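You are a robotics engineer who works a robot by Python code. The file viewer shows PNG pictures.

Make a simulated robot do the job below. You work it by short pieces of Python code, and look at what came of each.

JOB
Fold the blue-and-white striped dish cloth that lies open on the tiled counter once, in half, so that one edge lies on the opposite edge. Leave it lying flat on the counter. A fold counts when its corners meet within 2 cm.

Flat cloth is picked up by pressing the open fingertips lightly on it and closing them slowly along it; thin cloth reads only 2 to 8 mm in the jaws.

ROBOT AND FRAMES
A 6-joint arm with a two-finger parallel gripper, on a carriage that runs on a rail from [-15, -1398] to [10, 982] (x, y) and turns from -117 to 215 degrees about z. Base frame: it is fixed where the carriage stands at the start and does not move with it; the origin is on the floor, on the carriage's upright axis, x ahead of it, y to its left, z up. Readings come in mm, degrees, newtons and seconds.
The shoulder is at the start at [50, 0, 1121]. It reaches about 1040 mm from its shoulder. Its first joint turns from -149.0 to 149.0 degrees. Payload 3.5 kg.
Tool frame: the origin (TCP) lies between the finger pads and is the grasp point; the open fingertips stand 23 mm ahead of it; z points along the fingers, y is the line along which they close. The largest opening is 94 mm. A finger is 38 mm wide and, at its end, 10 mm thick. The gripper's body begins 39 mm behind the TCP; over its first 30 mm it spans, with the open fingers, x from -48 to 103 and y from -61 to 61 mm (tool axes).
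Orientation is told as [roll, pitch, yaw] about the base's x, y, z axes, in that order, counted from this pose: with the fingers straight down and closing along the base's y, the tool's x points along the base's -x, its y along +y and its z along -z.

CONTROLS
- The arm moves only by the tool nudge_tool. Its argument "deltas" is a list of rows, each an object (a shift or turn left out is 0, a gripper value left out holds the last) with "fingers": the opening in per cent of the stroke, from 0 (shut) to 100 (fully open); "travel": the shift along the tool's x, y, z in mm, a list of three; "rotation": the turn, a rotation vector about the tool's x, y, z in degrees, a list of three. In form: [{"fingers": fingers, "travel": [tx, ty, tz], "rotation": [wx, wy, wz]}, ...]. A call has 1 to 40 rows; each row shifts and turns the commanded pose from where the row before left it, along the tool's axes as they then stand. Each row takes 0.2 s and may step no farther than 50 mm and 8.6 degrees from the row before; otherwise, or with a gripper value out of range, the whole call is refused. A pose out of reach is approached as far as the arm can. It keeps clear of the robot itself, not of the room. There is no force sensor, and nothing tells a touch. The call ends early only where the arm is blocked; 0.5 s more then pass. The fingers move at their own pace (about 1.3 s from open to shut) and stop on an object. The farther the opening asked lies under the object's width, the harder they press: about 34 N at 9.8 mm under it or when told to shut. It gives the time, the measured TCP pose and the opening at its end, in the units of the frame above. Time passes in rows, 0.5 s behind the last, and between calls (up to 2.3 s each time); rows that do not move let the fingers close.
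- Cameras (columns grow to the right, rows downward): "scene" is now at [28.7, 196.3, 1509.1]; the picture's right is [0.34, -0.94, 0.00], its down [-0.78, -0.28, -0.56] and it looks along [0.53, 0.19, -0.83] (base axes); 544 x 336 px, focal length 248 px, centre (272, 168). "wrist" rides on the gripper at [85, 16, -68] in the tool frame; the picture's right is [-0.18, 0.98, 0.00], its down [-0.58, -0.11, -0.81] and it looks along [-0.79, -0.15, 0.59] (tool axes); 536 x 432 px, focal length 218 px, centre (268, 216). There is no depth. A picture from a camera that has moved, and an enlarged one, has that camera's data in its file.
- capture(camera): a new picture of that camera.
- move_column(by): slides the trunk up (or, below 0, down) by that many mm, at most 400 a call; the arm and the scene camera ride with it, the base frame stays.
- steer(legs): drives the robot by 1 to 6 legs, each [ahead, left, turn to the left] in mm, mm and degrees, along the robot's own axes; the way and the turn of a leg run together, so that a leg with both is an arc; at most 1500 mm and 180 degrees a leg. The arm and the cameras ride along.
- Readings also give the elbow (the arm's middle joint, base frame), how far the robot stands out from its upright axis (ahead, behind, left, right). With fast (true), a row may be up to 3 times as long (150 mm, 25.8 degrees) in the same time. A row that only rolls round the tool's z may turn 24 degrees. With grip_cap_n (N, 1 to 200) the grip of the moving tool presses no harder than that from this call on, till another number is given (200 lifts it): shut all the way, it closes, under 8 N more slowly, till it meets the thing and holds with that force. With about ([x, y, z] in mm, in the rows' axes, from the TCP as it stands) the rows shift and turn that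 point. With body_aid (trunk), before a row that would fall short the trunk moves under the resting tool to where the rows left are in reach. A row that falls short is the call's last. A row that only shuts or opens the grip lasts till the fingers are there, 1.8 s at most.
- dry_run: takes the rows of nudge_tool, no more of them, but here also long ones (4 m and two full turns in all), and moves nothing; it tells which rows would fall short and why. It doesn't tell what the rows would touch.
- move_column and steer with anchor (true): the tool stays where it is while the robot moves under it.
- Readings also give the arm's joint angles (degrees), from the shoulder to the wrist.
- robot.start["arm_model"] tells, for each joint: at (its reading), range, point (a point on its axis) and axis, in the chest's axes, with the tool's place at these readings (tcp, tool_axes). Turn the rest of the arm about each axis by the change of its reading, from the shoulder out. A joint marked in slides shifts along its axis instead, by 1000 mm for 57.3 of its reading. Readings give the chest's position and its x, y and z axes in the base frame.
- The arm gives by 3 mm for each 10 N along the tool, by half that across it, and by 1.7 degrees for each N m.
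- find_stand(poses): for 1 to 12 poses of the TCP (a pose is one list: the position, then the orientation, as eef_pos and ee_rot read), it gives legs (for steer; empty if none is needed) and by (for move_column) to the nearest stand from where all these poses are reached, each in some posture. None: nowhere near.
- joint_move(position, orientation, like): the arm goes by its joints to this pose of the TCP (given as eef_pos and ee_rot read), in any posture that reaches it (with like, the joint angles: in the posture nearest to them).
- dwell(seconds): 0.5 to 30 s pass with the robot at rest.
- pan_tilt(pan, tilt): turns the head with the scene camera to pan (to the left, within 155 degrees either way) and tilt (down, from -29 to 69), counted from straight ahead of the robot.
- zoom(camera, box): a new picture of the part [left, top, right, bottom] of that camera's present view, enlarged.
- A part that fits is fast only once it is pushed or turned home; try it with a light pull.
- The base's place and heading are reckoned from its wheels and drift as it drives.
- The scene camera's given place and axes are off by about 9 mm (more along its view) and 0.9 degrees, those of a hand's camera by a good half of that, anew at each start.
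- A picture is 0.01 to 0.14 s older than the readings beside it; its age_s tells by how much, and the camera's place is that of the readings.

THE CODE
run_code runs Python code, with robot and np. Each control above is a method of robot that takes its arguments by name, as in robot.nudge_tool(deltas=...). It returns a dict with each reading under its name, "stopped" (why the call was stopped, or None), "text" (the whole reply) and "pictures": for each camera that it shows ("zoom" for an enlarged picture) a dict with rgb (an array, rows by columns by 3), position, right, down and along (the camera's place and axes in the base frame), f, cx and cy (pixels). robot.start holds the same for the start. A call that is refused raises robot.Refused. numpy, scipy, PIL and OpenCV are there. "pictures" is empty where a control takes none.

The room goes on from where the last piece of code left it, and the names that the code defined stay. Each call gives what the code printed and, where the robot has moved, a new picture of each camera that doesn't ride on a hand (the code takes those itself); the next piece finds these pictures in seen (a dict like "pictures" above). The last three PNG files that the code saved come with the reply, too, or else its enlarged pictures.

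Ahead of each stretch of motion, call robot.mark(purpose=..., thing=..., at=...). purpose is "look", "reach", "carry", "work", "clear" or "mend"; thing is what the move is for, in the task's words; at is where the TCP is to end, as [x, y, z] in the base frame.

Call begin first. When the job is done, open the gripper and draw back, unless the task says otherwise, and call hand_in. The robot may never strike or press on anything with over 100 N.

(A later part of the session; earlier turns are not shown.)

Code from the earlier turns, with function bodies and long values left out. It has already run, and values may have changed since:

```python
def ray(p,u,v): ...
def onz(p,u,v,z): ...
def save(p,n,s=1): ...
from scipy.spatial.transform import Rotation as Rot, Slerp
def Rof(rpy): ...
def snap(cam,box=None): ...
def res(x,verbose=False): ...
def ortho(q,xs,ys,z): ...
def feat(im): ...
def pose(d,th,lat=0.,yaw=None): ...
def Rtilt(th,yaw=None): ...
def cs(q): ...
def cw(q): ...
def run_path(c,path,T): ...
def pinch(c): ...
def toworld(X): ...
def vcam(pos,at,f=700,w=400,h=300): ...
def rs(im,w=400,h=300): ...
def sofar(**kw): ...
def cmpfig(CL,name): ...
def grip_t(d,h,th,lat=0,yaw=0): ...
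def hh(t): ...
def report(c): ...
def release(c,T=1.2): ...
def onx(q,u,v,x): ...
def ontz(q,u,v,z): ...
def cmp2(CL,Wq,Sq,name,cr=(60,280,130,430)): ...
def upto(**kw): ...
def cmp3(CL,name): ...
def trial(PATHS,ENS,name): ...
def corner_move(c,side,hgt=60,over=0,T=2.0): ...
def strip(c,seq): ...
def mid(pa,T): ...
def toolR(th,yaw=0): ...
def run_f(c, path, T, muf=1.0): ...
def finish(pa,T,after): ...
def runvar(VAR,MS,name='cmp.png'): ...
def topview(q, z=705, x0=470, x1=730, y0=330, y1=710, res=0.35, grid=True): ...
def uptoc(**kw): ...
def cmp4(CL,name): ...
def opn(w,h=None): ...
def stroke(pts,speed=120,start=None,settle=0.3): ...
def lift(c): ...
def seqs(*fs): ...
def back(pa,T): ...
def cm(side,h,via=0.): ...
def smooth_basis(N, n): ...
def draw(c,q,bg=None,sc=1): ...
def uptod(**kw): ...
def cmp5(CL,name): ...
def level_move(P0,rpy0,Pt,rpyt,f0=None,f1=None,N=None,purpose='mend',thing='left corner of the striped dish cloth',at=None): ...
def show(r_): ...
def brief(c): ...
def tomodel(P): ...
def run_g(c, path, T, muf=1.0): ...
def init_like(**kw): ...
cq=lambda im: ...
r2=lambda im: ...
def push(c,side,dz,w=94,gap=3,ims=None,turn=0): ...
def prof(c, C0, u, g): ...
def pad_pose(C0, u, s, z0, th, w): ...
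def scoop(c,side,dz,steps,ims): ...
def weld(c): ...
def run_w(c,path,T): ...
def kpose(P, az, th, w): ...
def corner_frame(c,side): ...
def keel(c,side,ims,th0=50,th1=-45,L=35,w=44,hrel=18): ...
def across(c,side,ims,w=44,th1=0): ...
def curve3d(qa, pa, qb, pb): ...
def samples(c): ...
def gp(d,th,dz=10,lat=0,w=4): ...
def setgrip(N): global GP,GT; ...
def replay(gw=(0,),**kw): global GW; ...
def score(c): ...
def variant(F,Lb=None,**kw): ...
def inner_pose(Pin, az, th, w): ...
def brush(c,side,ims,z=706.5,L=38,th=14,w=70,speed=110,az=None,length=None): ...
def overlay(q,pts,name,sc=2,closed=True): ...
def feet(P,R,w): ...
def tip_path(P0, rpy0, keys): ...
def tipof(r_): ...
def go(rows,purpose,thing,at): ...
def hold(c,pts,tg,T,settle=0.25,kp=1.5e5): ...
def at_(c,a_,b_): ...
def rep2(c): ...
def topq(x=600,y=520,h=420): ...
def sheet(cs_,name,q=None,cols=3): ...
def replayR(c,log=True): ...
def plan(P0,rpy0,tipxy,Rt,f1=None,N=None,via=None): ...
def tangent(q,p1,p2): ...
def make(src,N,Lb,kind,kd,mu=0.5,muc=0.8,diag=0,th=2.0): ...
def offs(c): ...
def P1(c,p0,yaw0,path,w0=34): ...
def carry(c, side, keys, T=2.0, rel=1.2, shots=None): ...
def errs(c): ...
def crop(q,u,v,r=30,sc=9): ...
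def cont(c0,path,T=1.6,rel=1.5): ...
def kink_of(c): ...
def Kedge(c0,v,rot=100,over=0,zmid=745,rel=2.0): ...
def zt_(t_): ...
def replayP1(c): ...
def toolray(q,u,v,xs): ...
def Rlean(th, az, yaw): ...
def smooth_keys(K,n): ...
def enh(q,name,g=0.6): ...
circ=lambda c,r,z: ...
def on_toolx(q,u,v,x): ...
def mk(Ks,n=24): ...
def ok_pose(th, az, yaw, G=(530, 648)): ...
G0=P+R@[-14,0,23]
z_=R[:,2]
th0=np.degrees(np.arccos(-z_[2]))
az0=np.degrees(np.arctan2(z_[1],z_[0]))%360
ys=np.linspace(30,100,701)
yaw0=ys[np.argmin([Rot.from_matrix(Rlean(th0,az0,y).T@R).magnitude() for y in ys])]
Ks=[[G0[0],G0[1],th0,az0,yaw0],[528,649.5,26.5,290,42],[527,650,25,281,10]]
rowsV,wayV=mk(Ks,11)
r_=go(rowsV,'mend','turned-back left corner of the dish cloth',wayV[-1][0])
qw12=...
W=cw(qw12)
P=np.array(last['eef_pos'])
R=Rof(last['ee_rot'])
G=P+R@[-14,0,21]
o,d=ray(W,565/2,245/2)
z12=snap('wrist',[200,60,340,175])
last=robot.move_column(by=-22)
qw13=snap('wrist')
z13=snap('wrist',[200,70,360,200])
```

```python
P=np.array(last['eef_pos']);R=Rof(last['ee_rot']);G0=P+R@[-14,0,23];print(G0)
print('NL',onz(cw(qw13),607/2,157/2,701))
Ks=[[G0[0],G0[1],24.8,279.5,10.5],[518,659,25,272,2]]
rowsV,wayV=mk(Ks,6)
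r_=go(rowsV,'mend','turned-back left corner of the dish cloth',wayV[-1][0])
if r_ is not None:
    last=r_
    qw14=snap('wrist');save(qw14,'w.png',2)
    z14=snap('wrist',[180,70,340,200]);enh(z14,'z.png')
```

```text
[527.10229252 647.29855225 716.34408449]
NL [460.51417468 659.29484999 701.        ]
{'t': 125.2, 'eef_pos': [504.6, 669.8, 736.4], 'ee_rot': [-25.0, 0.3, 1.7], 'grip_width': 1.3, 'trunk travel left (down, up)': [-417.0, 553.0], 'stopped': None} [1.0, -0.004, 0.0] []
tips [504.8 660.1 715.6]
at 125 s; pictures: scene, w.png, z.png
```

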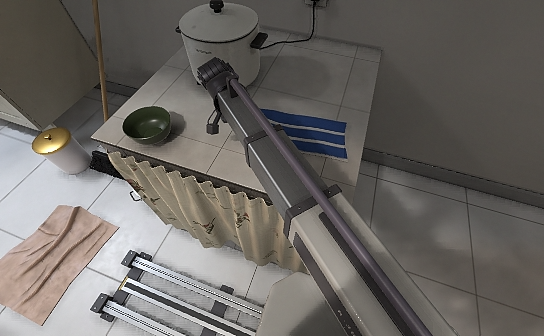

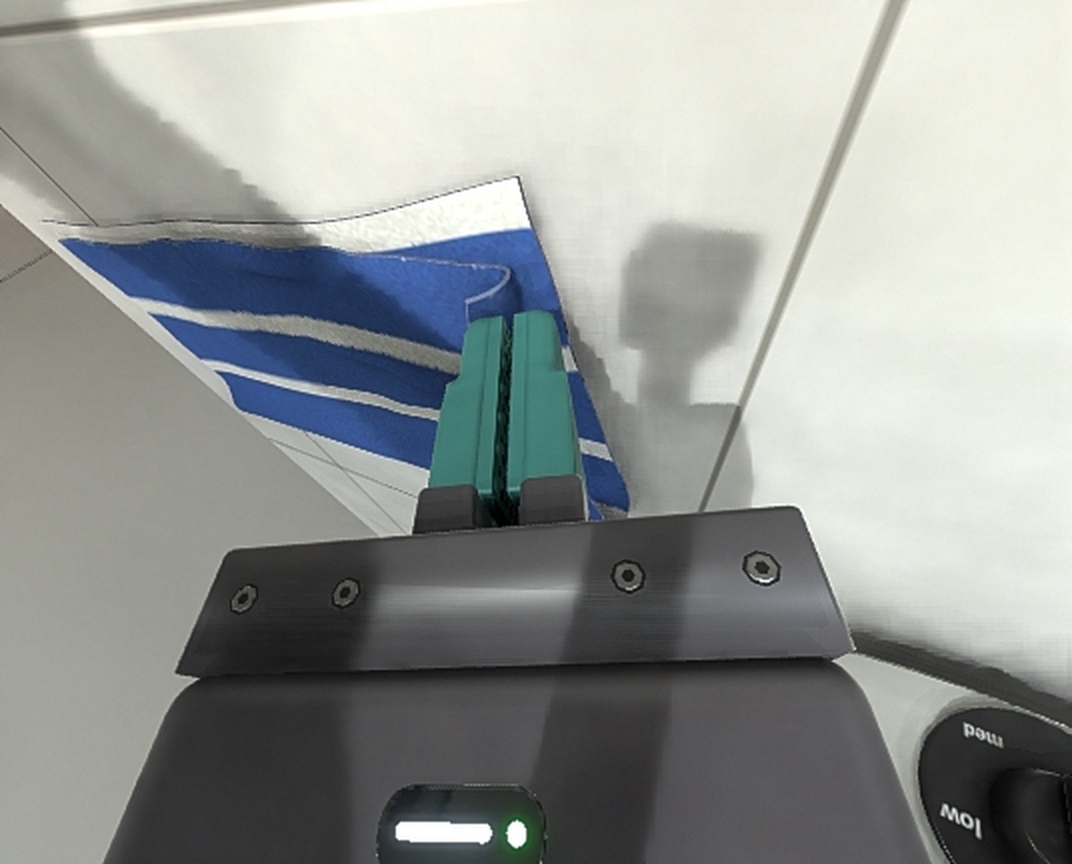

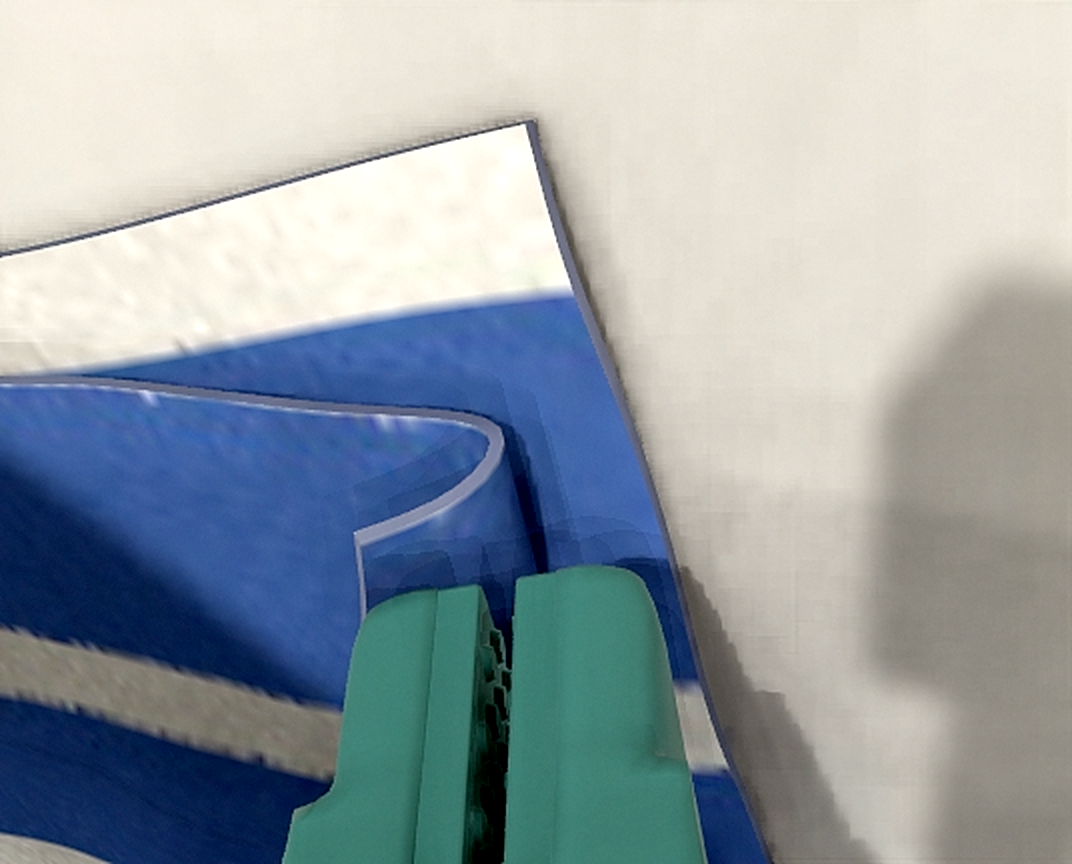

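```python
W=cw(qw14);P=np.array(last['eef_pos']);R=Rof(last['ee_rot']);G=P+R@[-14,0,21];print('G',G)
for nm,(u,v,z) in {'NL':(519,177,701),'s12':(530,228,701),'s50':(570,347,701),'s100':(608,447,701),'edge a':(375,254,703),'edge b':(430,259,703),'edge c':(495,266,704)}.items(): print(nm,onz(W,u/2,v/2,z).round(1))
o,d=ray(W,466/2,299/2)
for s in np.arange(100,125,4):
    X=o+s*d;print(s,X.round(1),(R.T@(X-P)).round(1),round(np.linalg.norm(X-G),1))
zs14=snap('scene',[240,102,370,182]);save(zs14,'zs.png',2)
S=cs(zs14)
```

```text
G [518.75732421 661.34128812 717.29449387]
NL [460.8 661.9 701. ]
s12 [472.5 662.4 701. ]
s50 [509.7 669.3 701. ]
s100 [559.5 680.4 701. ]
edge a [485.1 608.2 703. ]
edge b [483.9 629.4 703. ]
edge c [482.3 651.8 704. ]
100 [474.  658.8 726.8] [30.8 -5.1 13.1] 45.8
104 [476.3 656.6 724.4] [28.6 -6.1 16.2] 43.3
108 [478.6 654.4 722. ] [26.4 -7.1 19.4] 41.0
112 [480.9 652.2 719.5] [24.1 -8.1 22.6] 39.0
116 [483.2 650.  717.1] [21.9 -9.1 25.7] 37.3
120 [485.5 647.8 714.6] [ 19.7 -10.1  28.9] 36.0
124 [487.8 645.6 712.2] [ 17.4 -11.2  32. ] 35.1
at 125 s; pictures: zs.png
```

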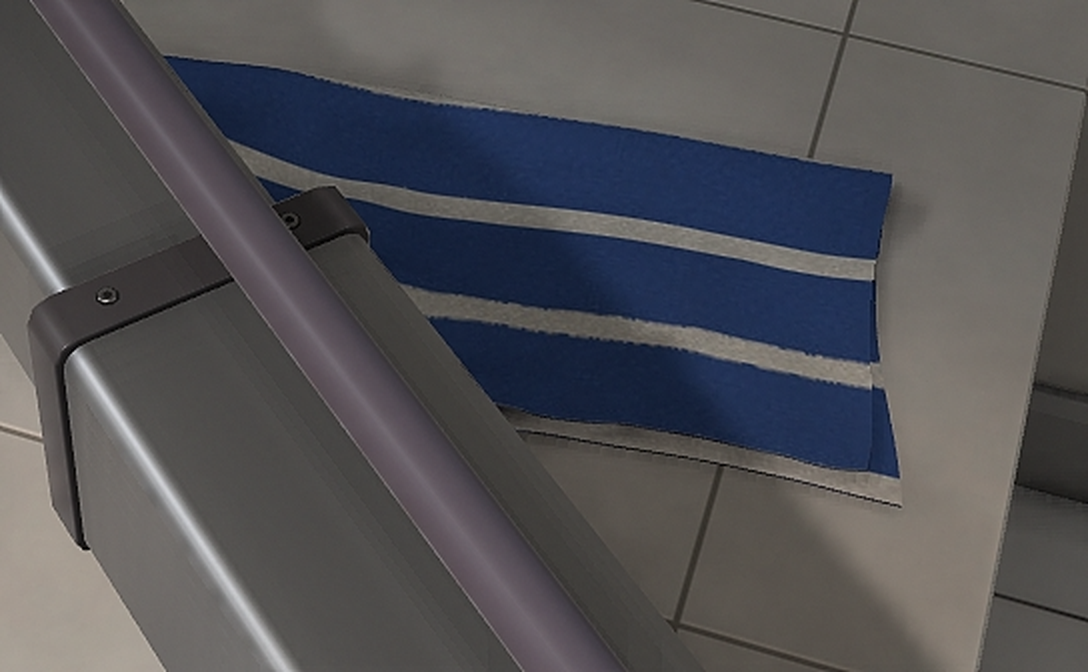

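```python
G0=P+R@[-14,0,23]
Ks=[[G0[0],G0[1],25,271.7,1.7],[506,663,25,272,2]]
rowsV,wayV=mk(Ks,5)
r_=go(rowsV,'mend','turned-back left corner of the dish cloth',wayV[-1][0])
if r_ is not None:
    last=r_
    qw15=snap('wrist');save(qw15,'w.png',2)
    z15=snap('wrist',[180,70,340,200]);enh(z15,'z.png')
    zs15=snap('scene',[240,102,370,182]);save(zs15,'zs.png',2)
```

```text
{'t': 126.7, 'eef_pos': [492.3, 672.4, 735.3], 'ee_rot': [-25.4, -0.4, 1.8], 'grip_width': 1.3, 'trunk travel left (down, up)': [-417.0, 553.0], 'stopped': None} [1.0, -0.004, 0.0] []
tips [492.8 662.5 714.5]
at 127 s; pictures: scene, w.png, z.png, zs.png
```

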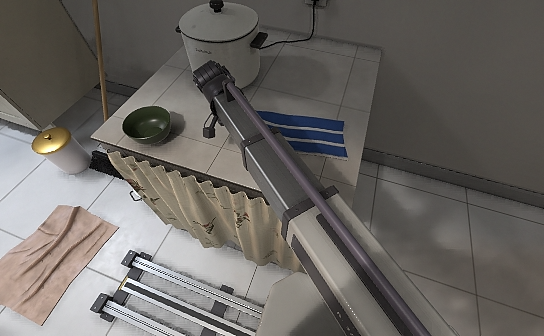

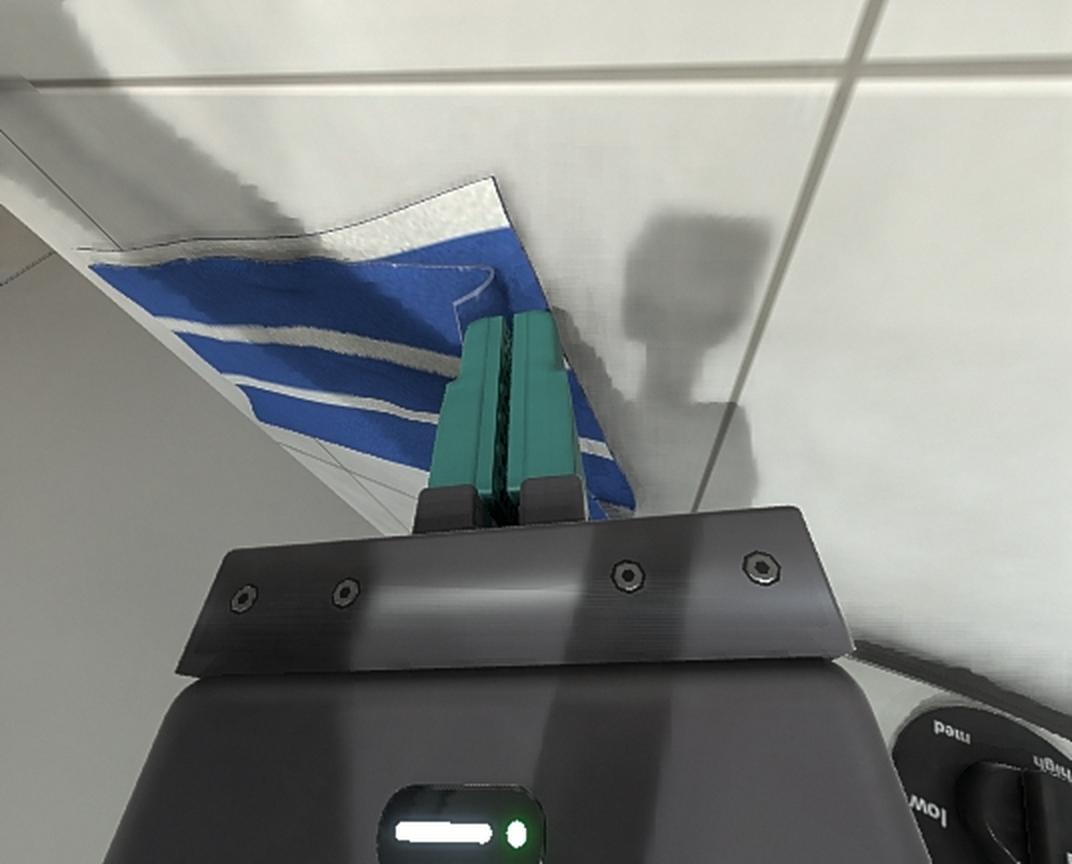

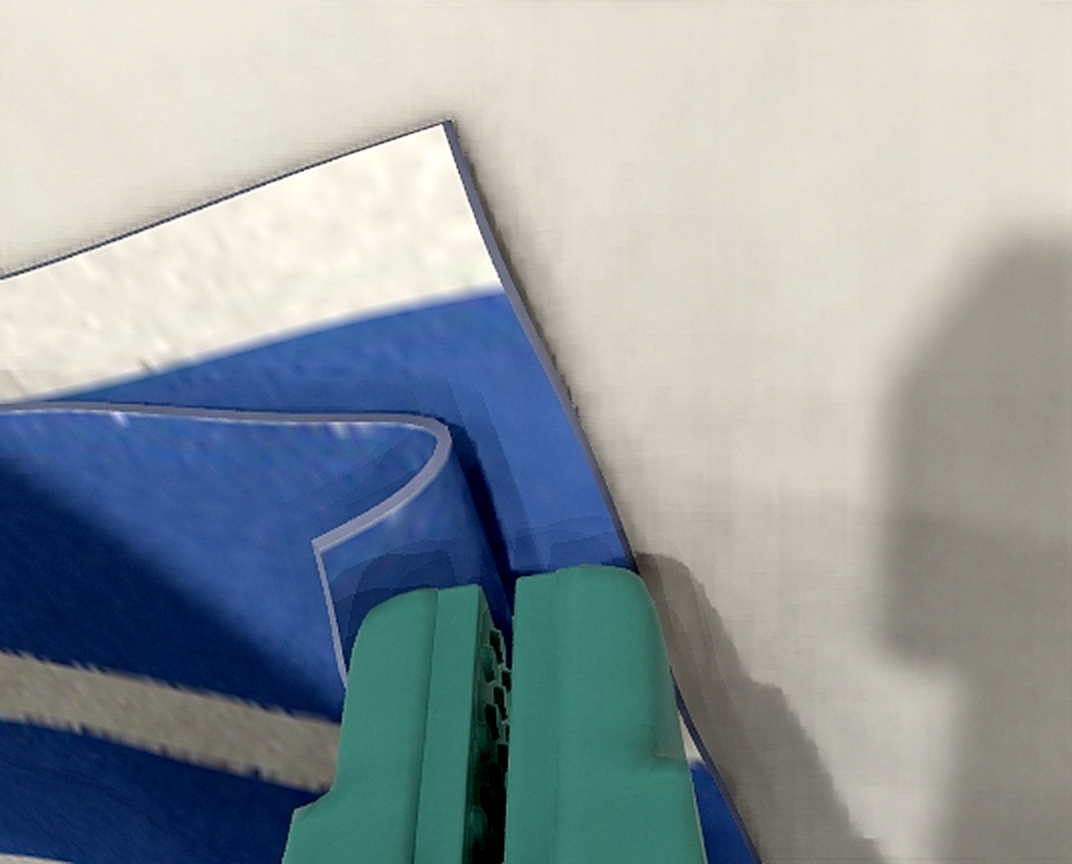

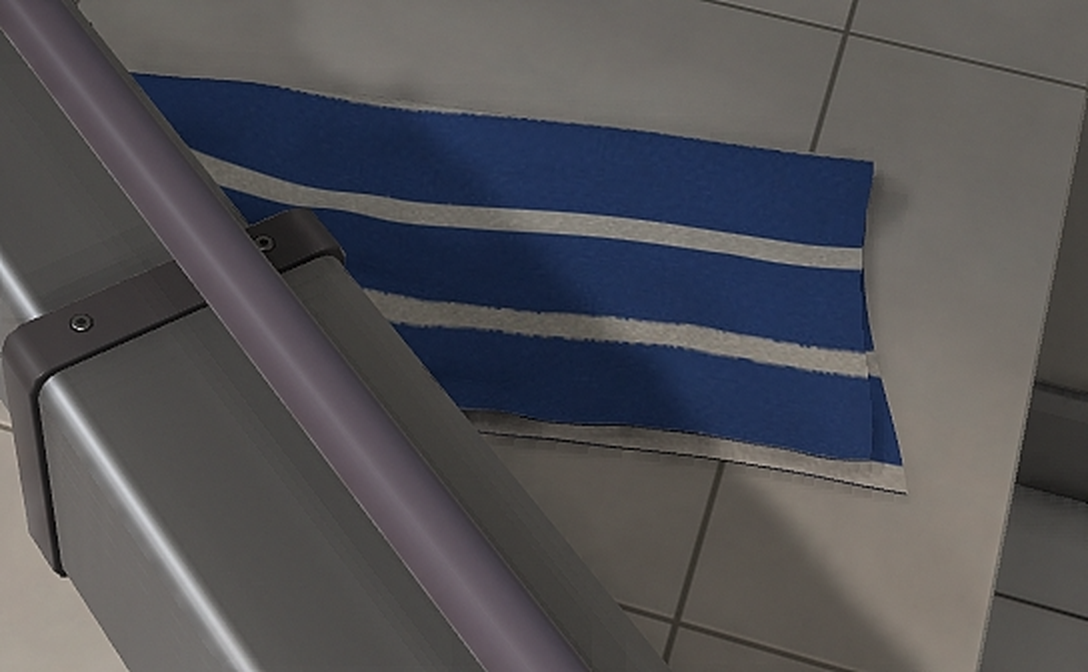

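```python
W=cw(qw15);S=cs(zs15);P=np.array(last['eef_pos']);R=Rof(last['ee_rot']);G=P+R@[-14,0,21];print('G',G)
for nm,(u,v,z) in {'NL':(494,177,701),'s12':(511,226,701),'s62':(569,372,701),'s100':(603,442,701),'s113':(612,458,701),'s151':(635,510,703),'edge a':(370,262,703),'edge b':(420,265,703),'edge c':(480,267,704),'near a':(320,231,701),'near b':(400,210,701)}.items(): print(nm,onz(W,u/2,v/2,z).round(1))
for nm,(u,v,z) in {'NR':(906,493,701),'FR':(871,460,704),'foldR':(873,162,708)}.items(): print(nm,onz(S,u/2,v/2,z).round(1))
zl=snap('wrist',[90,140,330,275]);enh(zl,'zl.png')
zr=snap('wrist',[270,200,340,262]);enh(zr,'zr.png')
zs=snap('scene',[250,104,310,144]);enh(zs,'zs.png')
```

```text
G [506.70805703 663.84070671 716.42815878]
NL [444.8 659.9 701. ]
s12 [456.1 661.6 701. ]
s62 [504.5 671.8 701. ]
s100 [540.5 682.2 701. ]
s113 [550.3 685.6 701. ]
s151 [586.5 696.7 703. ]
edge a [472.1 608.9 703. ]
edge b [470.1 629.1 703. ]
edge c [466.8 651.2 704. ]
near a [465. 591. 701.]
near b [455.  628.2 701. ]
NR [502.2 359.2 701. ]
FR [509.8 373.2 704. ]
foldR [647.3 396.9 708. ]
at 127 s; pictures: zl.png, zr.png, zs.png
```

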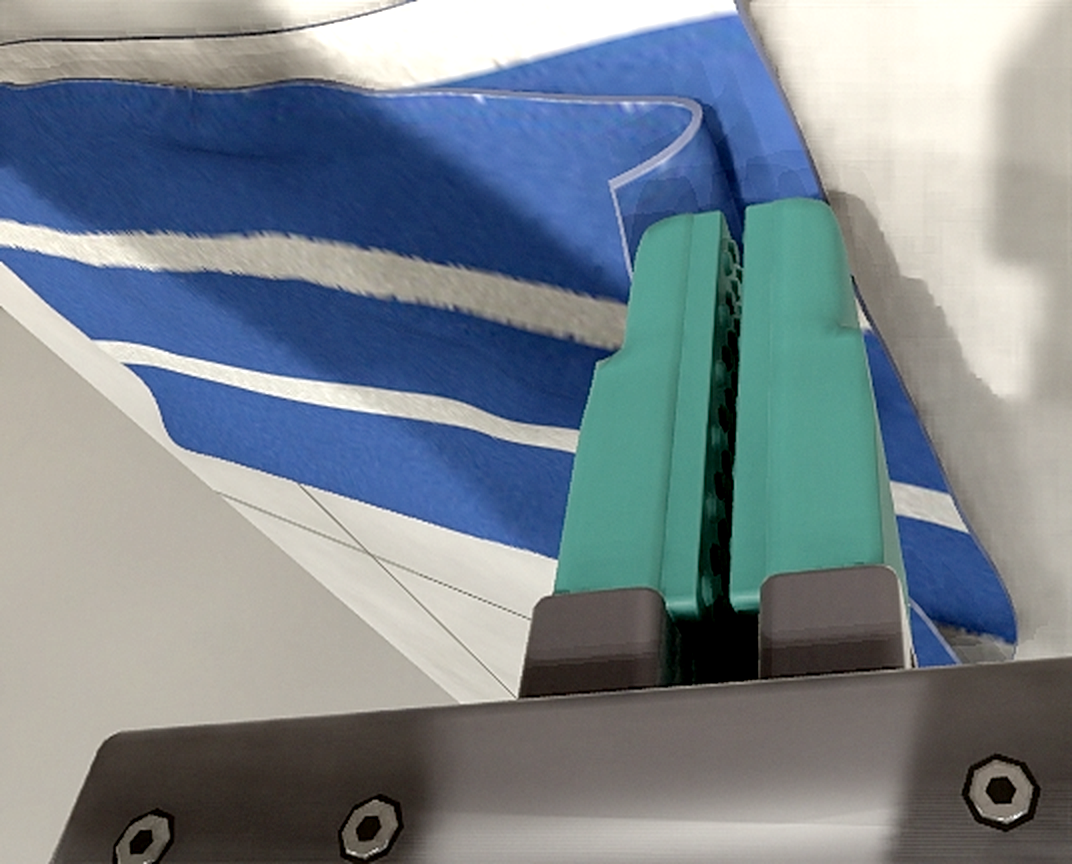

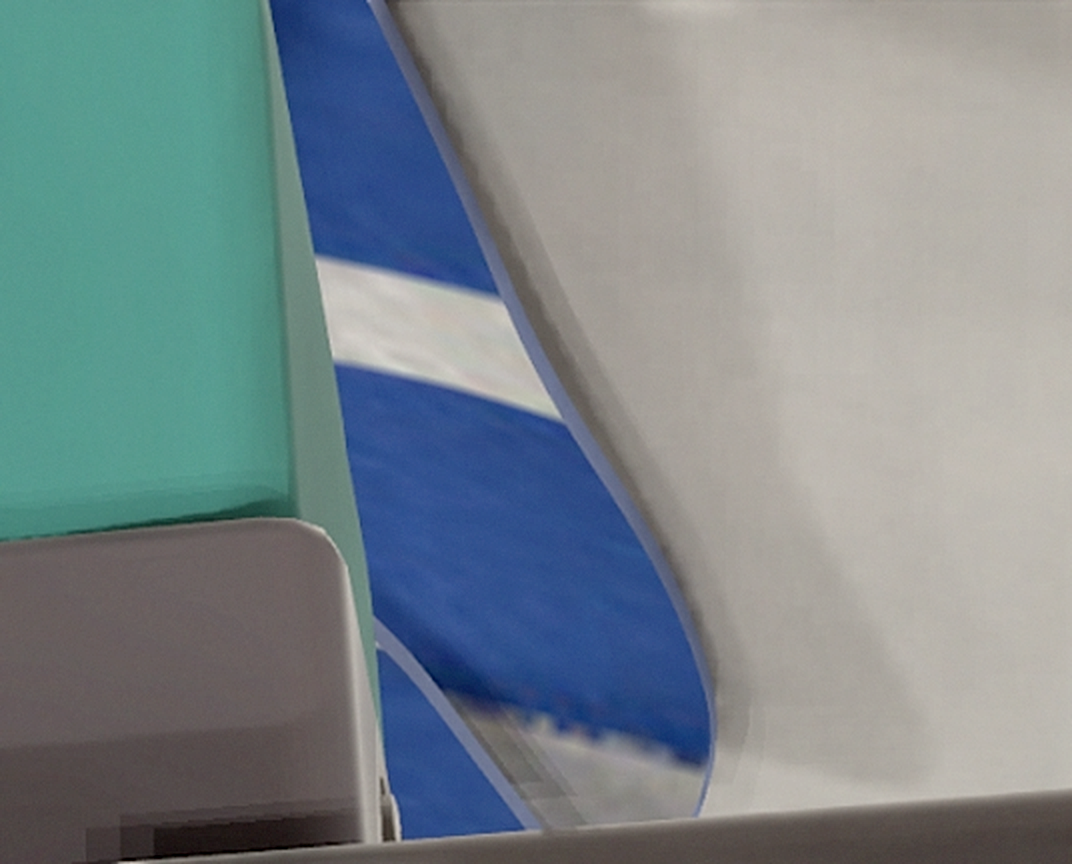

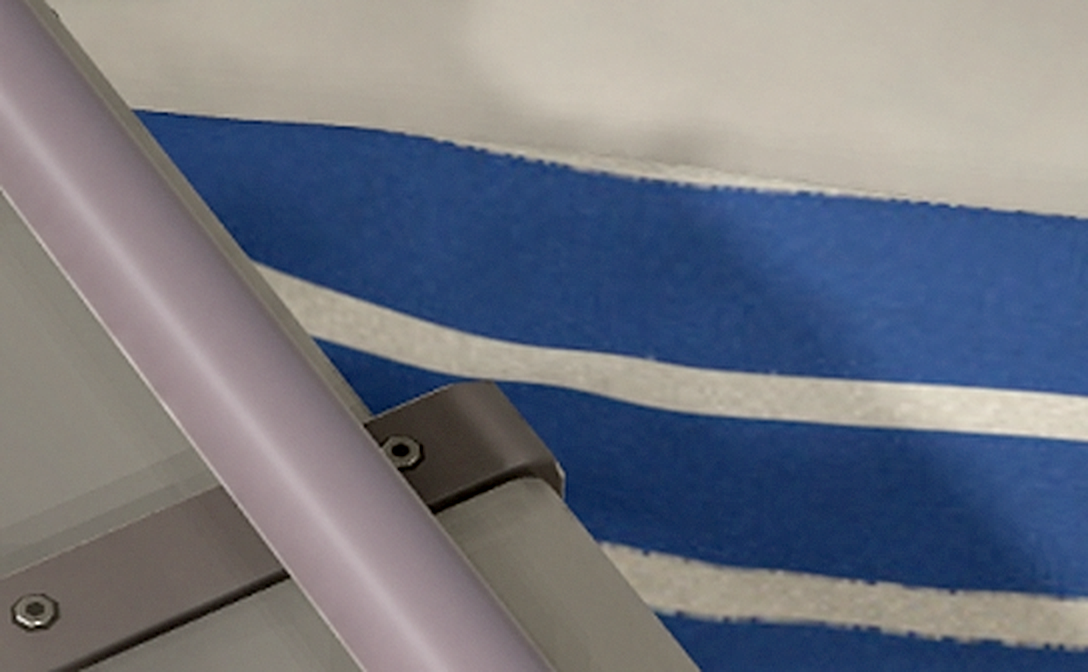

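```python
P=np.array(last['eef_pos']);R=Rof(last['ee_rot']);G0=P+R@[-14,0,23];print(G0)
NL=np.array([444.8,659.9]);e1=np.array([np.cos(np.radians(13)),np.sin(np.radians(13))]);e2=np.array([e1[1],-e1[0]])
fr=lambda a,b:NL+a*e1+b*e2
print('G frame',(G0[:2]-NL)@e1,(G0[:2]-NL)@e2)
Ks=[[G0[0],G0[1],25.4,272.5,1.8],[*fr(62,19),34,278,6],[*fr(58,26),39.5,281,9],[*fr(45,27),40,282,10]]
rowsV,wayV=mk(Ks,12)
print([ (round(float(np.linalg.norm(r['travel'])),1),round(float(np.linalg.norm(r['rotation'])),1)) for r in rowsV])
for Pk,Rk,f in wayV: print((Pk+Rk@[-14,0,23]).round(1),(Pk-172*Rk[:,2]).round(0))
print(robot.dry_run(deltas=rowsV)['text'])
```

```text
[506.74761    662.98365593 714.62153222]
G frame 61.053568422927725 10.930558154196632
[(2.6, 2.0), (3.2, 2.3), (3.6, 2.4), (3.8, 2.4), (4.0, 2.3), (4.4, 2.3), (3.7, 1.8), (2.4, 0.8), (2.9, 0.4), (3.5, 0.3), (3.5, 0.2), (3.0, 0.0)]
[507.6 661.7 717.2] [488. 750. 891.]
[508.4 660.  720.5] [486. 754. 891.]
[509.1 658.1 724.3] [484. 758. 891.]
[509.5 656.  728.1] [481. 761. 891.]
[509.4 653.7 732. ] [478. 764. 891.]
[508.8 651.2 736.2] [475. 766. 891.]
[507.9 648.8 739.5] [471. 767. 891.]
[506.7 647.2 740.7] [469. 767. 891.]
[504.3 645.9 741.1] [466. 766. 891.]
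[501.1 644.8 741.4] [462. 765. 891.]
[497.7 644.1 741.6] [458. 764. 891.]
[494.7 643.7 741.6] [455. 764. 891.]
every row is in reach
at 127 s; pictures: scene
```

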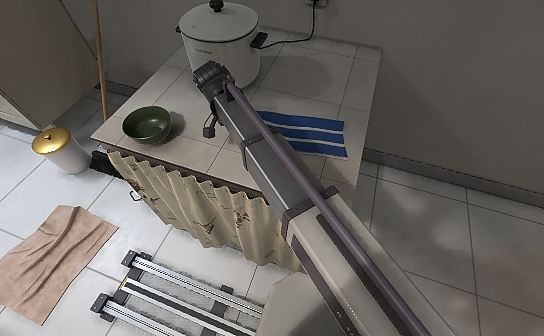

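```python
Ks=[[G0[0],G0[1],25.4,272.5,1.8],[*fr(62,17.5),34,278,6],[*fr(58,23.5),39.5,281,9],[*fr(46,25),40,282,10]]
rowsV,wayV=mk(Ks,12)
r_=go(rowsV,'mend','left corner of the dish cloth',wayV[-1][0])
if r_ is not None:
    last=r_
    qw16=snap('wrist');save(qw16,'w.png',2)
    zs16=snap('scene',[240,102,370,182]);save(zs16,'zs.png',2)
```

```text
{'t': 129.4, 'eef_pos': [479.3, 657.1, 760.2], 'ee_rot': [-39.5, -1.0, 10.3], 'grip_width': 1.3, 'trunk travel left (down, up)': [-417.0, 553.0], 'stopped': None} [1.0, -0.004, 0.0] []
tips [482.2 642.8 742.5]
at 129 s; pictures: scene, w.png, zs.png
```

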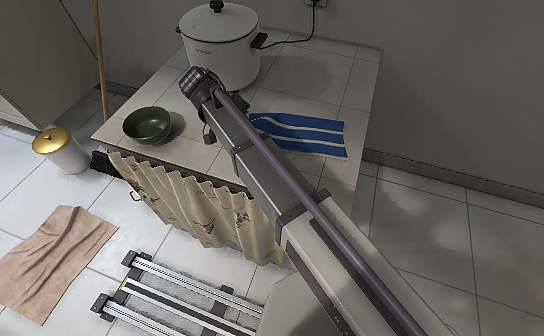

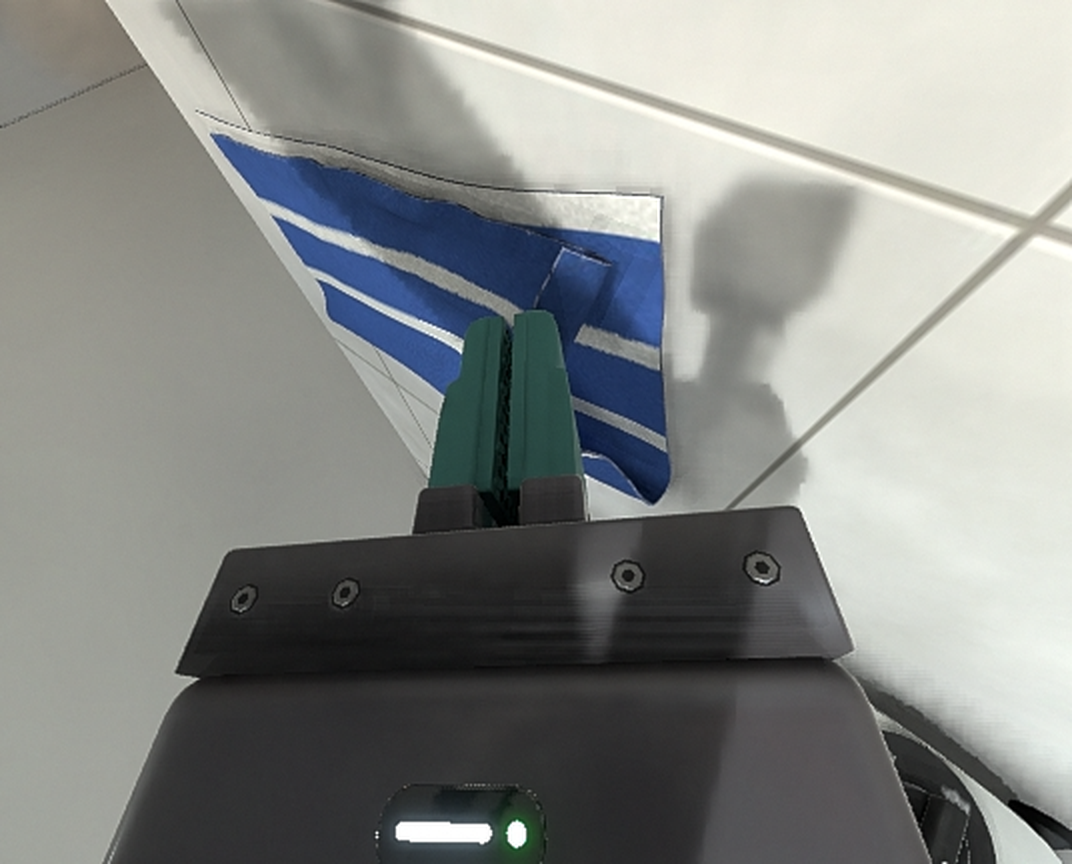

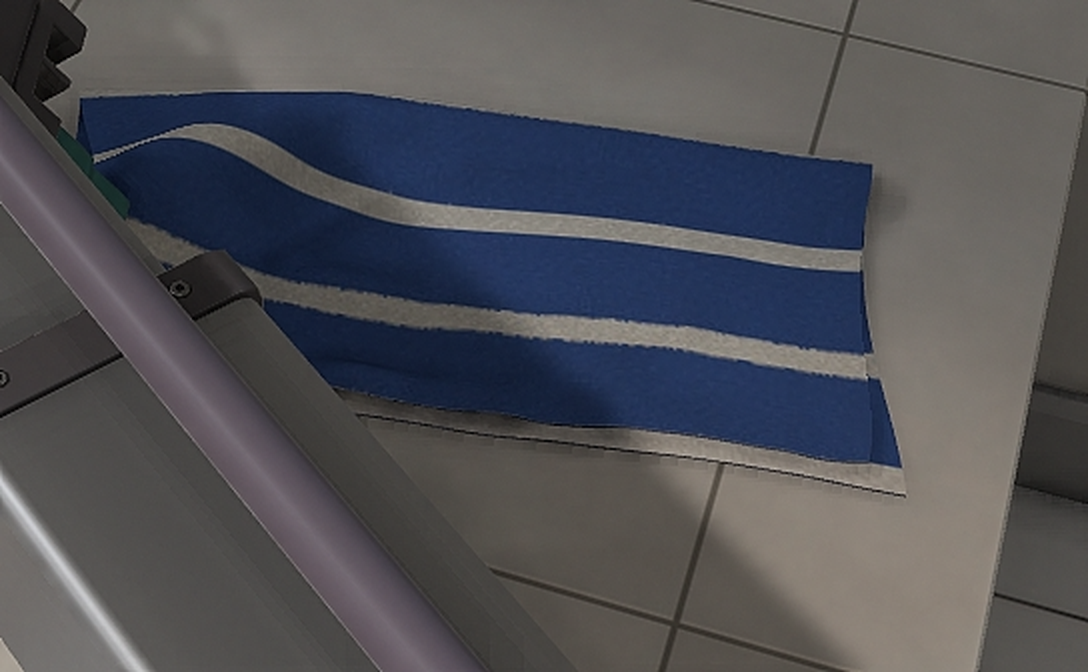

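```python
W=cw(qw16);S=cs(zs16);P=np.array(last['eef_pos']);R=Rof(last['ee_rot']);G=P+R@[-14,0,23];print('G',G)
for nm,(u,v,z) in {'NL':(663,196,701),'s12':(660,241,701),'s50':(661,348,701),'s62':(662,371,701),'s100':(666,437,701),'s113':(667,453,701),'edge a':(480,212,703),'edge b':(545,236,703),'edge c':(605,261,704),'near a':(480,186,701),'near b':(570,191,701)}.items():
    X=onz(W,u/2,v/2,z);print(nm,X.round(1))
for nm,(u,v,z) in {'NR':(905,496,701),'FR':(870,462,704),'foldR':(872,165,708),'foldL':(80,98,712)}.items(): print(nm,onz(S,u/2,v/2,z).round(1))
z16=snap('wrist',[230,90,370,260]);enh(z16,'z.png')
```

```text
G [495.99287598 645.26419052 742.69967128]
NL [446.5 656.7 701. ]
s12 [458.2 658.5 701. ]
s50 [495.5 667.4 701. ]
s62 [505.9 670.2 701. ]
s100 [543.2 680.8 701. ]
s113 [554.5 684.  701. ]
edge a [474.5 592.4 703. ]
edge b [471.7 621.  703. ]
edge c [469.4 644.3 704. ]
near a [466.3 592.4 701. ]
near b [455. 629. 701.]
NR [501.8 359.2 701. ]
FR [509.8 373.3 704. ]
foldR [646.9 396.9 708. ]
foldL [577.8 691.3 712. ]
at 129 s; pictures: z.png
```

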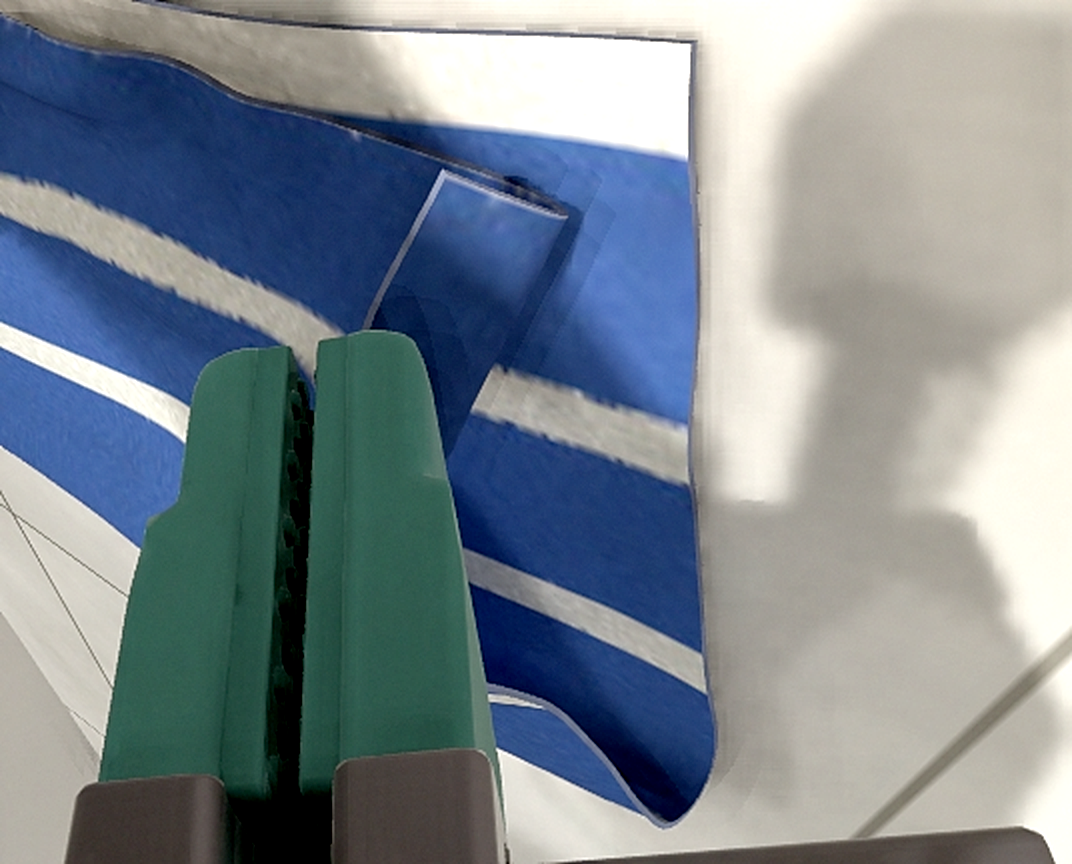

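```python
NL=np.array([446.0,657.5]);G0=G.copy()
print('G frame',(G0[:2]-NL)@e1,(G0[:2]-NL)@e2)
Ks=[[G0[0],G0[1],39.5,281.5,10.3],[*fr(43.5,15),33,274,6],[*fr(42,9),25,266,3]]
rowsV,wayV=mk(Ks,10)
for Pk,Rk,f in wayV: print((Pk+Rk@[-14,0,23]).round(1),end=' ')
print(robot.dry_run(deltas=rowsV)['text'])
r_=go(rowsV[:5],'mend','left corner of the dish cloth',wayV[-1][0])
if r_ is not None:
    last=r_
    qw17=snap('wrist');save(qw17,'w.png',2)
    z17=snap('wrist',[200,80,360,210]);enh(z17,'z.png')
```

```text
G frame 45.959103566474596 23.168156642523716
[495.3 646.4 740.8] [494.5 647.9 738.4] [493.5 649.5 735.5] [492.6 651.1 732.4] [491.8 652.7 729.1] [491.  654.1 725.8] [490.3 655.5 722.6] [489.7 656.6 719.7] [489.3 657.5 717.3] [488.9 658.2 715.4] every row is in reach
{'t': 130.8, 'eef_pos': [475.8, 664.5, 749.4], 'ee_rot': [-33.2, 0.7, 5.8], 'grip_width': 1.3, 'trunk travel left (down, up)': [-417.0, 553.0], 'stopped': None} [1.0, -0.004, 0.0] []
tips [476.8 651.9 730.2]
at 131 s; pictures: scene, w.png, z.png
```

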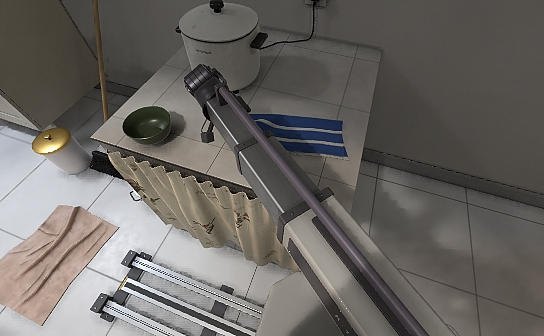

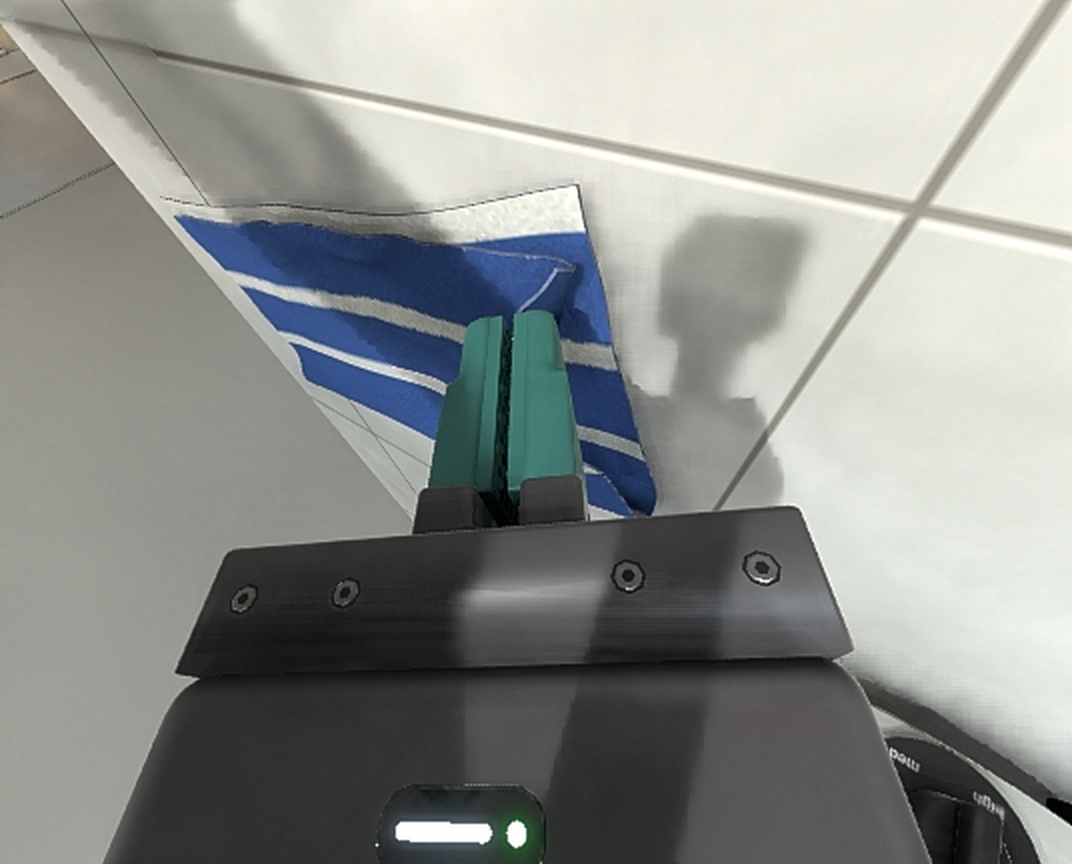

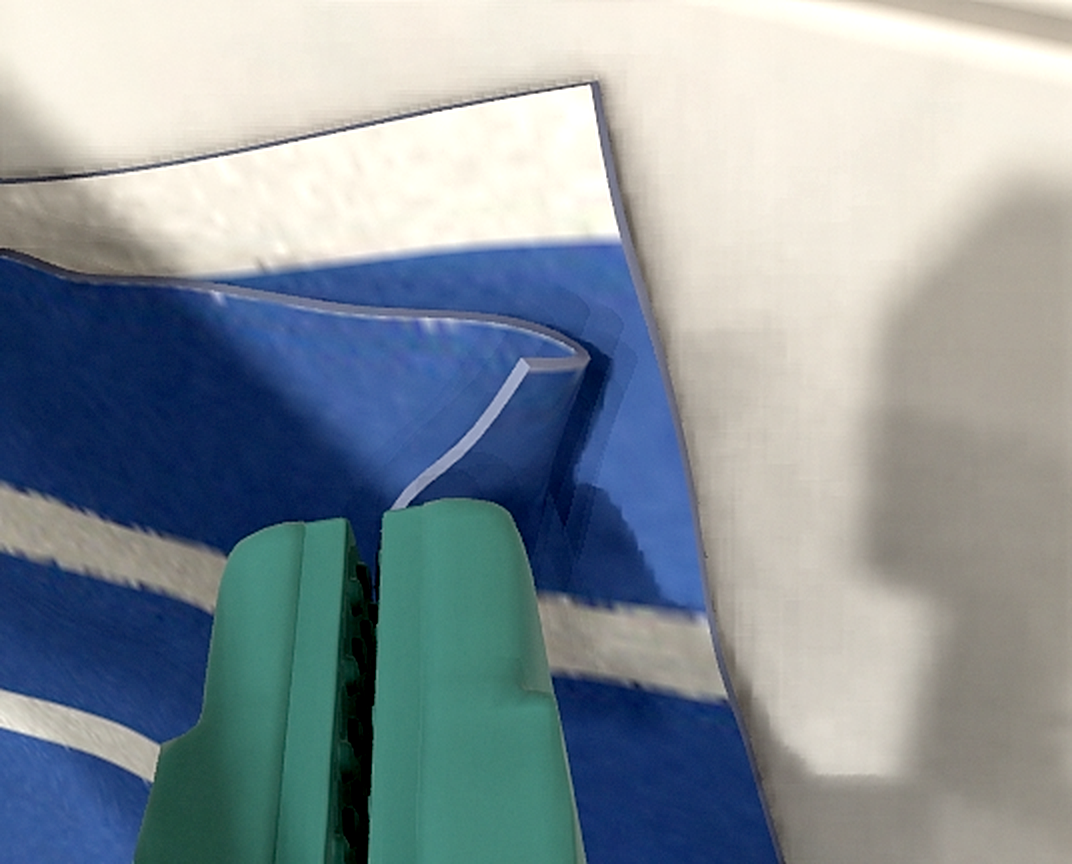

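```python
W=cw(qw17);P=np.array(last['eef_pos']);R=Rof(last['ee_rot']);G=P+R@[-14,0,23];print('G',G)
NLn=onz(W,579/2,184/2,701)[:2]
for nm,(u,v,z) in {'NL':(579,184,701),'s12':(585,232,701),'s50':(611,345,701),'s100':(638,443,701),'edge a':(440,245,703),'edge b':(500,253,703),'edge c':(550,256,703),'apex':(575,267,706)}.items():
    X=onz(W,u/2,v/2,z);print(nm,X.round(1),round((X[:2]-NLn)@e1,1),round((X[:2]-NLn)@e2,1))
print('G',(G[:2]-NLn)@e1,(G[:2]-NLn)@e2)
o,d=ray(W,557/2,268/2)
for s in np.arange(100,135,5):
    X=o+s*d;print(s,X.round(1),(R.T@(X-P)).round(1),round(np.linalg.norm(X-G),1))
zs17=snap('scene',[240,102,370,182]);save(zs17,'zs.png',2)
```

```text
G [490.76606923 653.36143987 729.98481908]
NL [437.2 655.1 701. ] 0.0 0.0
s12 [449.  656.8 701. ] 11.9 1.0
s50 [485.2 666.6 701. ] 49.4 -0.4
s100 [532.5 681.6 701. ] 98.8 -4.4
edge a [466.8 602.7 703. ] 17.0 57.7
edge b [462.2 628.5 703. ] 18.4 31.5
edge c [457.8 646.8 703. ] 18.2 12.7
apex [456.3 656.6 706. ] 18.9 2.8
G 51.771300286030026 13.715573437515657
100 [441.5 663.7 725.7] [34.  15.4 18.7] 50.6
105 [444.4 661.5 722.3] [31.2 15.2 22.9] 47.7
110 [447.3 659.3 718.9] [28.5 14.9 27.1] 45.2
115 [450.2 657.  715.5] [25.8 14.7 31.3] 43.2
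120 [453.2 654.8 712.1] [23.  14.4 35.4] 41.6
125 [456.1 652.6 708.7] [20.3 14.2 39.6] 40.7
130 [459.  650.4 705.3] [17.6 13.9 43.8] 40.3
at 131 s; pictures: zs.png
```

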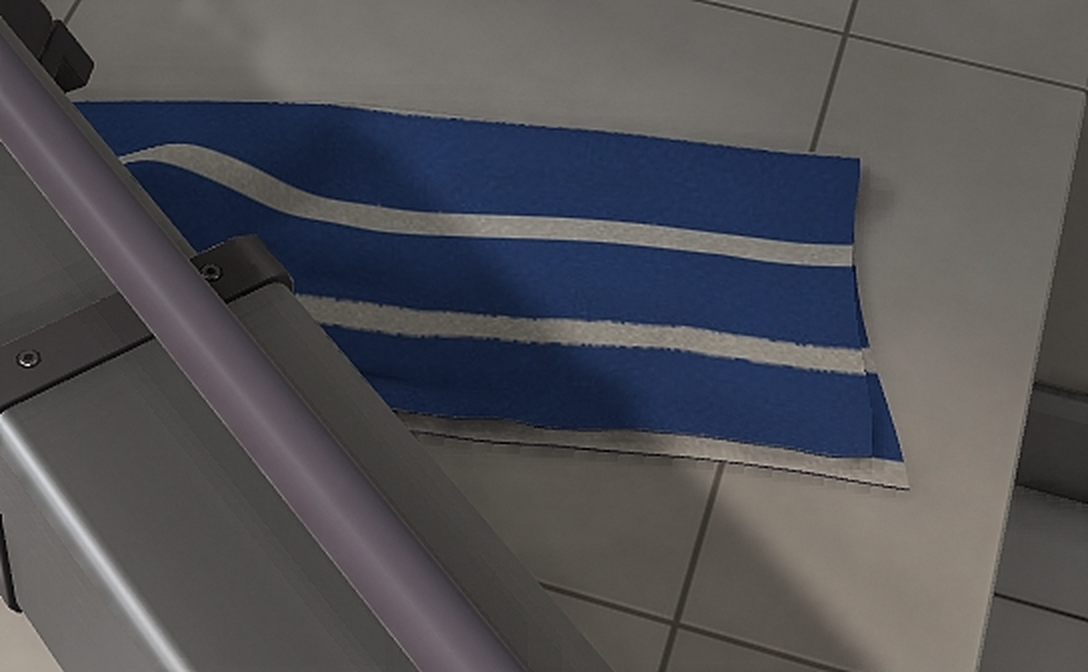

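```python
robot.mark(purpose='mend',thing='left corner of the dish cloth',at=[452,664,731])
last=robot.nudge_tool(deltas=[{'fingers':24}]);show(last)
qw18=snap('wrist');save(qw18,'w.png',2)
z18=snap('wrist',[200,80,360,210]);enh(z18,'z.png')
```

```text
{'t': 131.6, 'eef_pos': [475.8, 664.5, 749.3], 'ee_rot': [-33.2, 0.7, 5.8], 'grip_width': 22.2, 'trunk travel left (down, up)': [-417.0, 553.0], 'stopped': None} [1.0, -0.004, 0.0] []
at 132 s; pictures: scene, w.png, z.png
```

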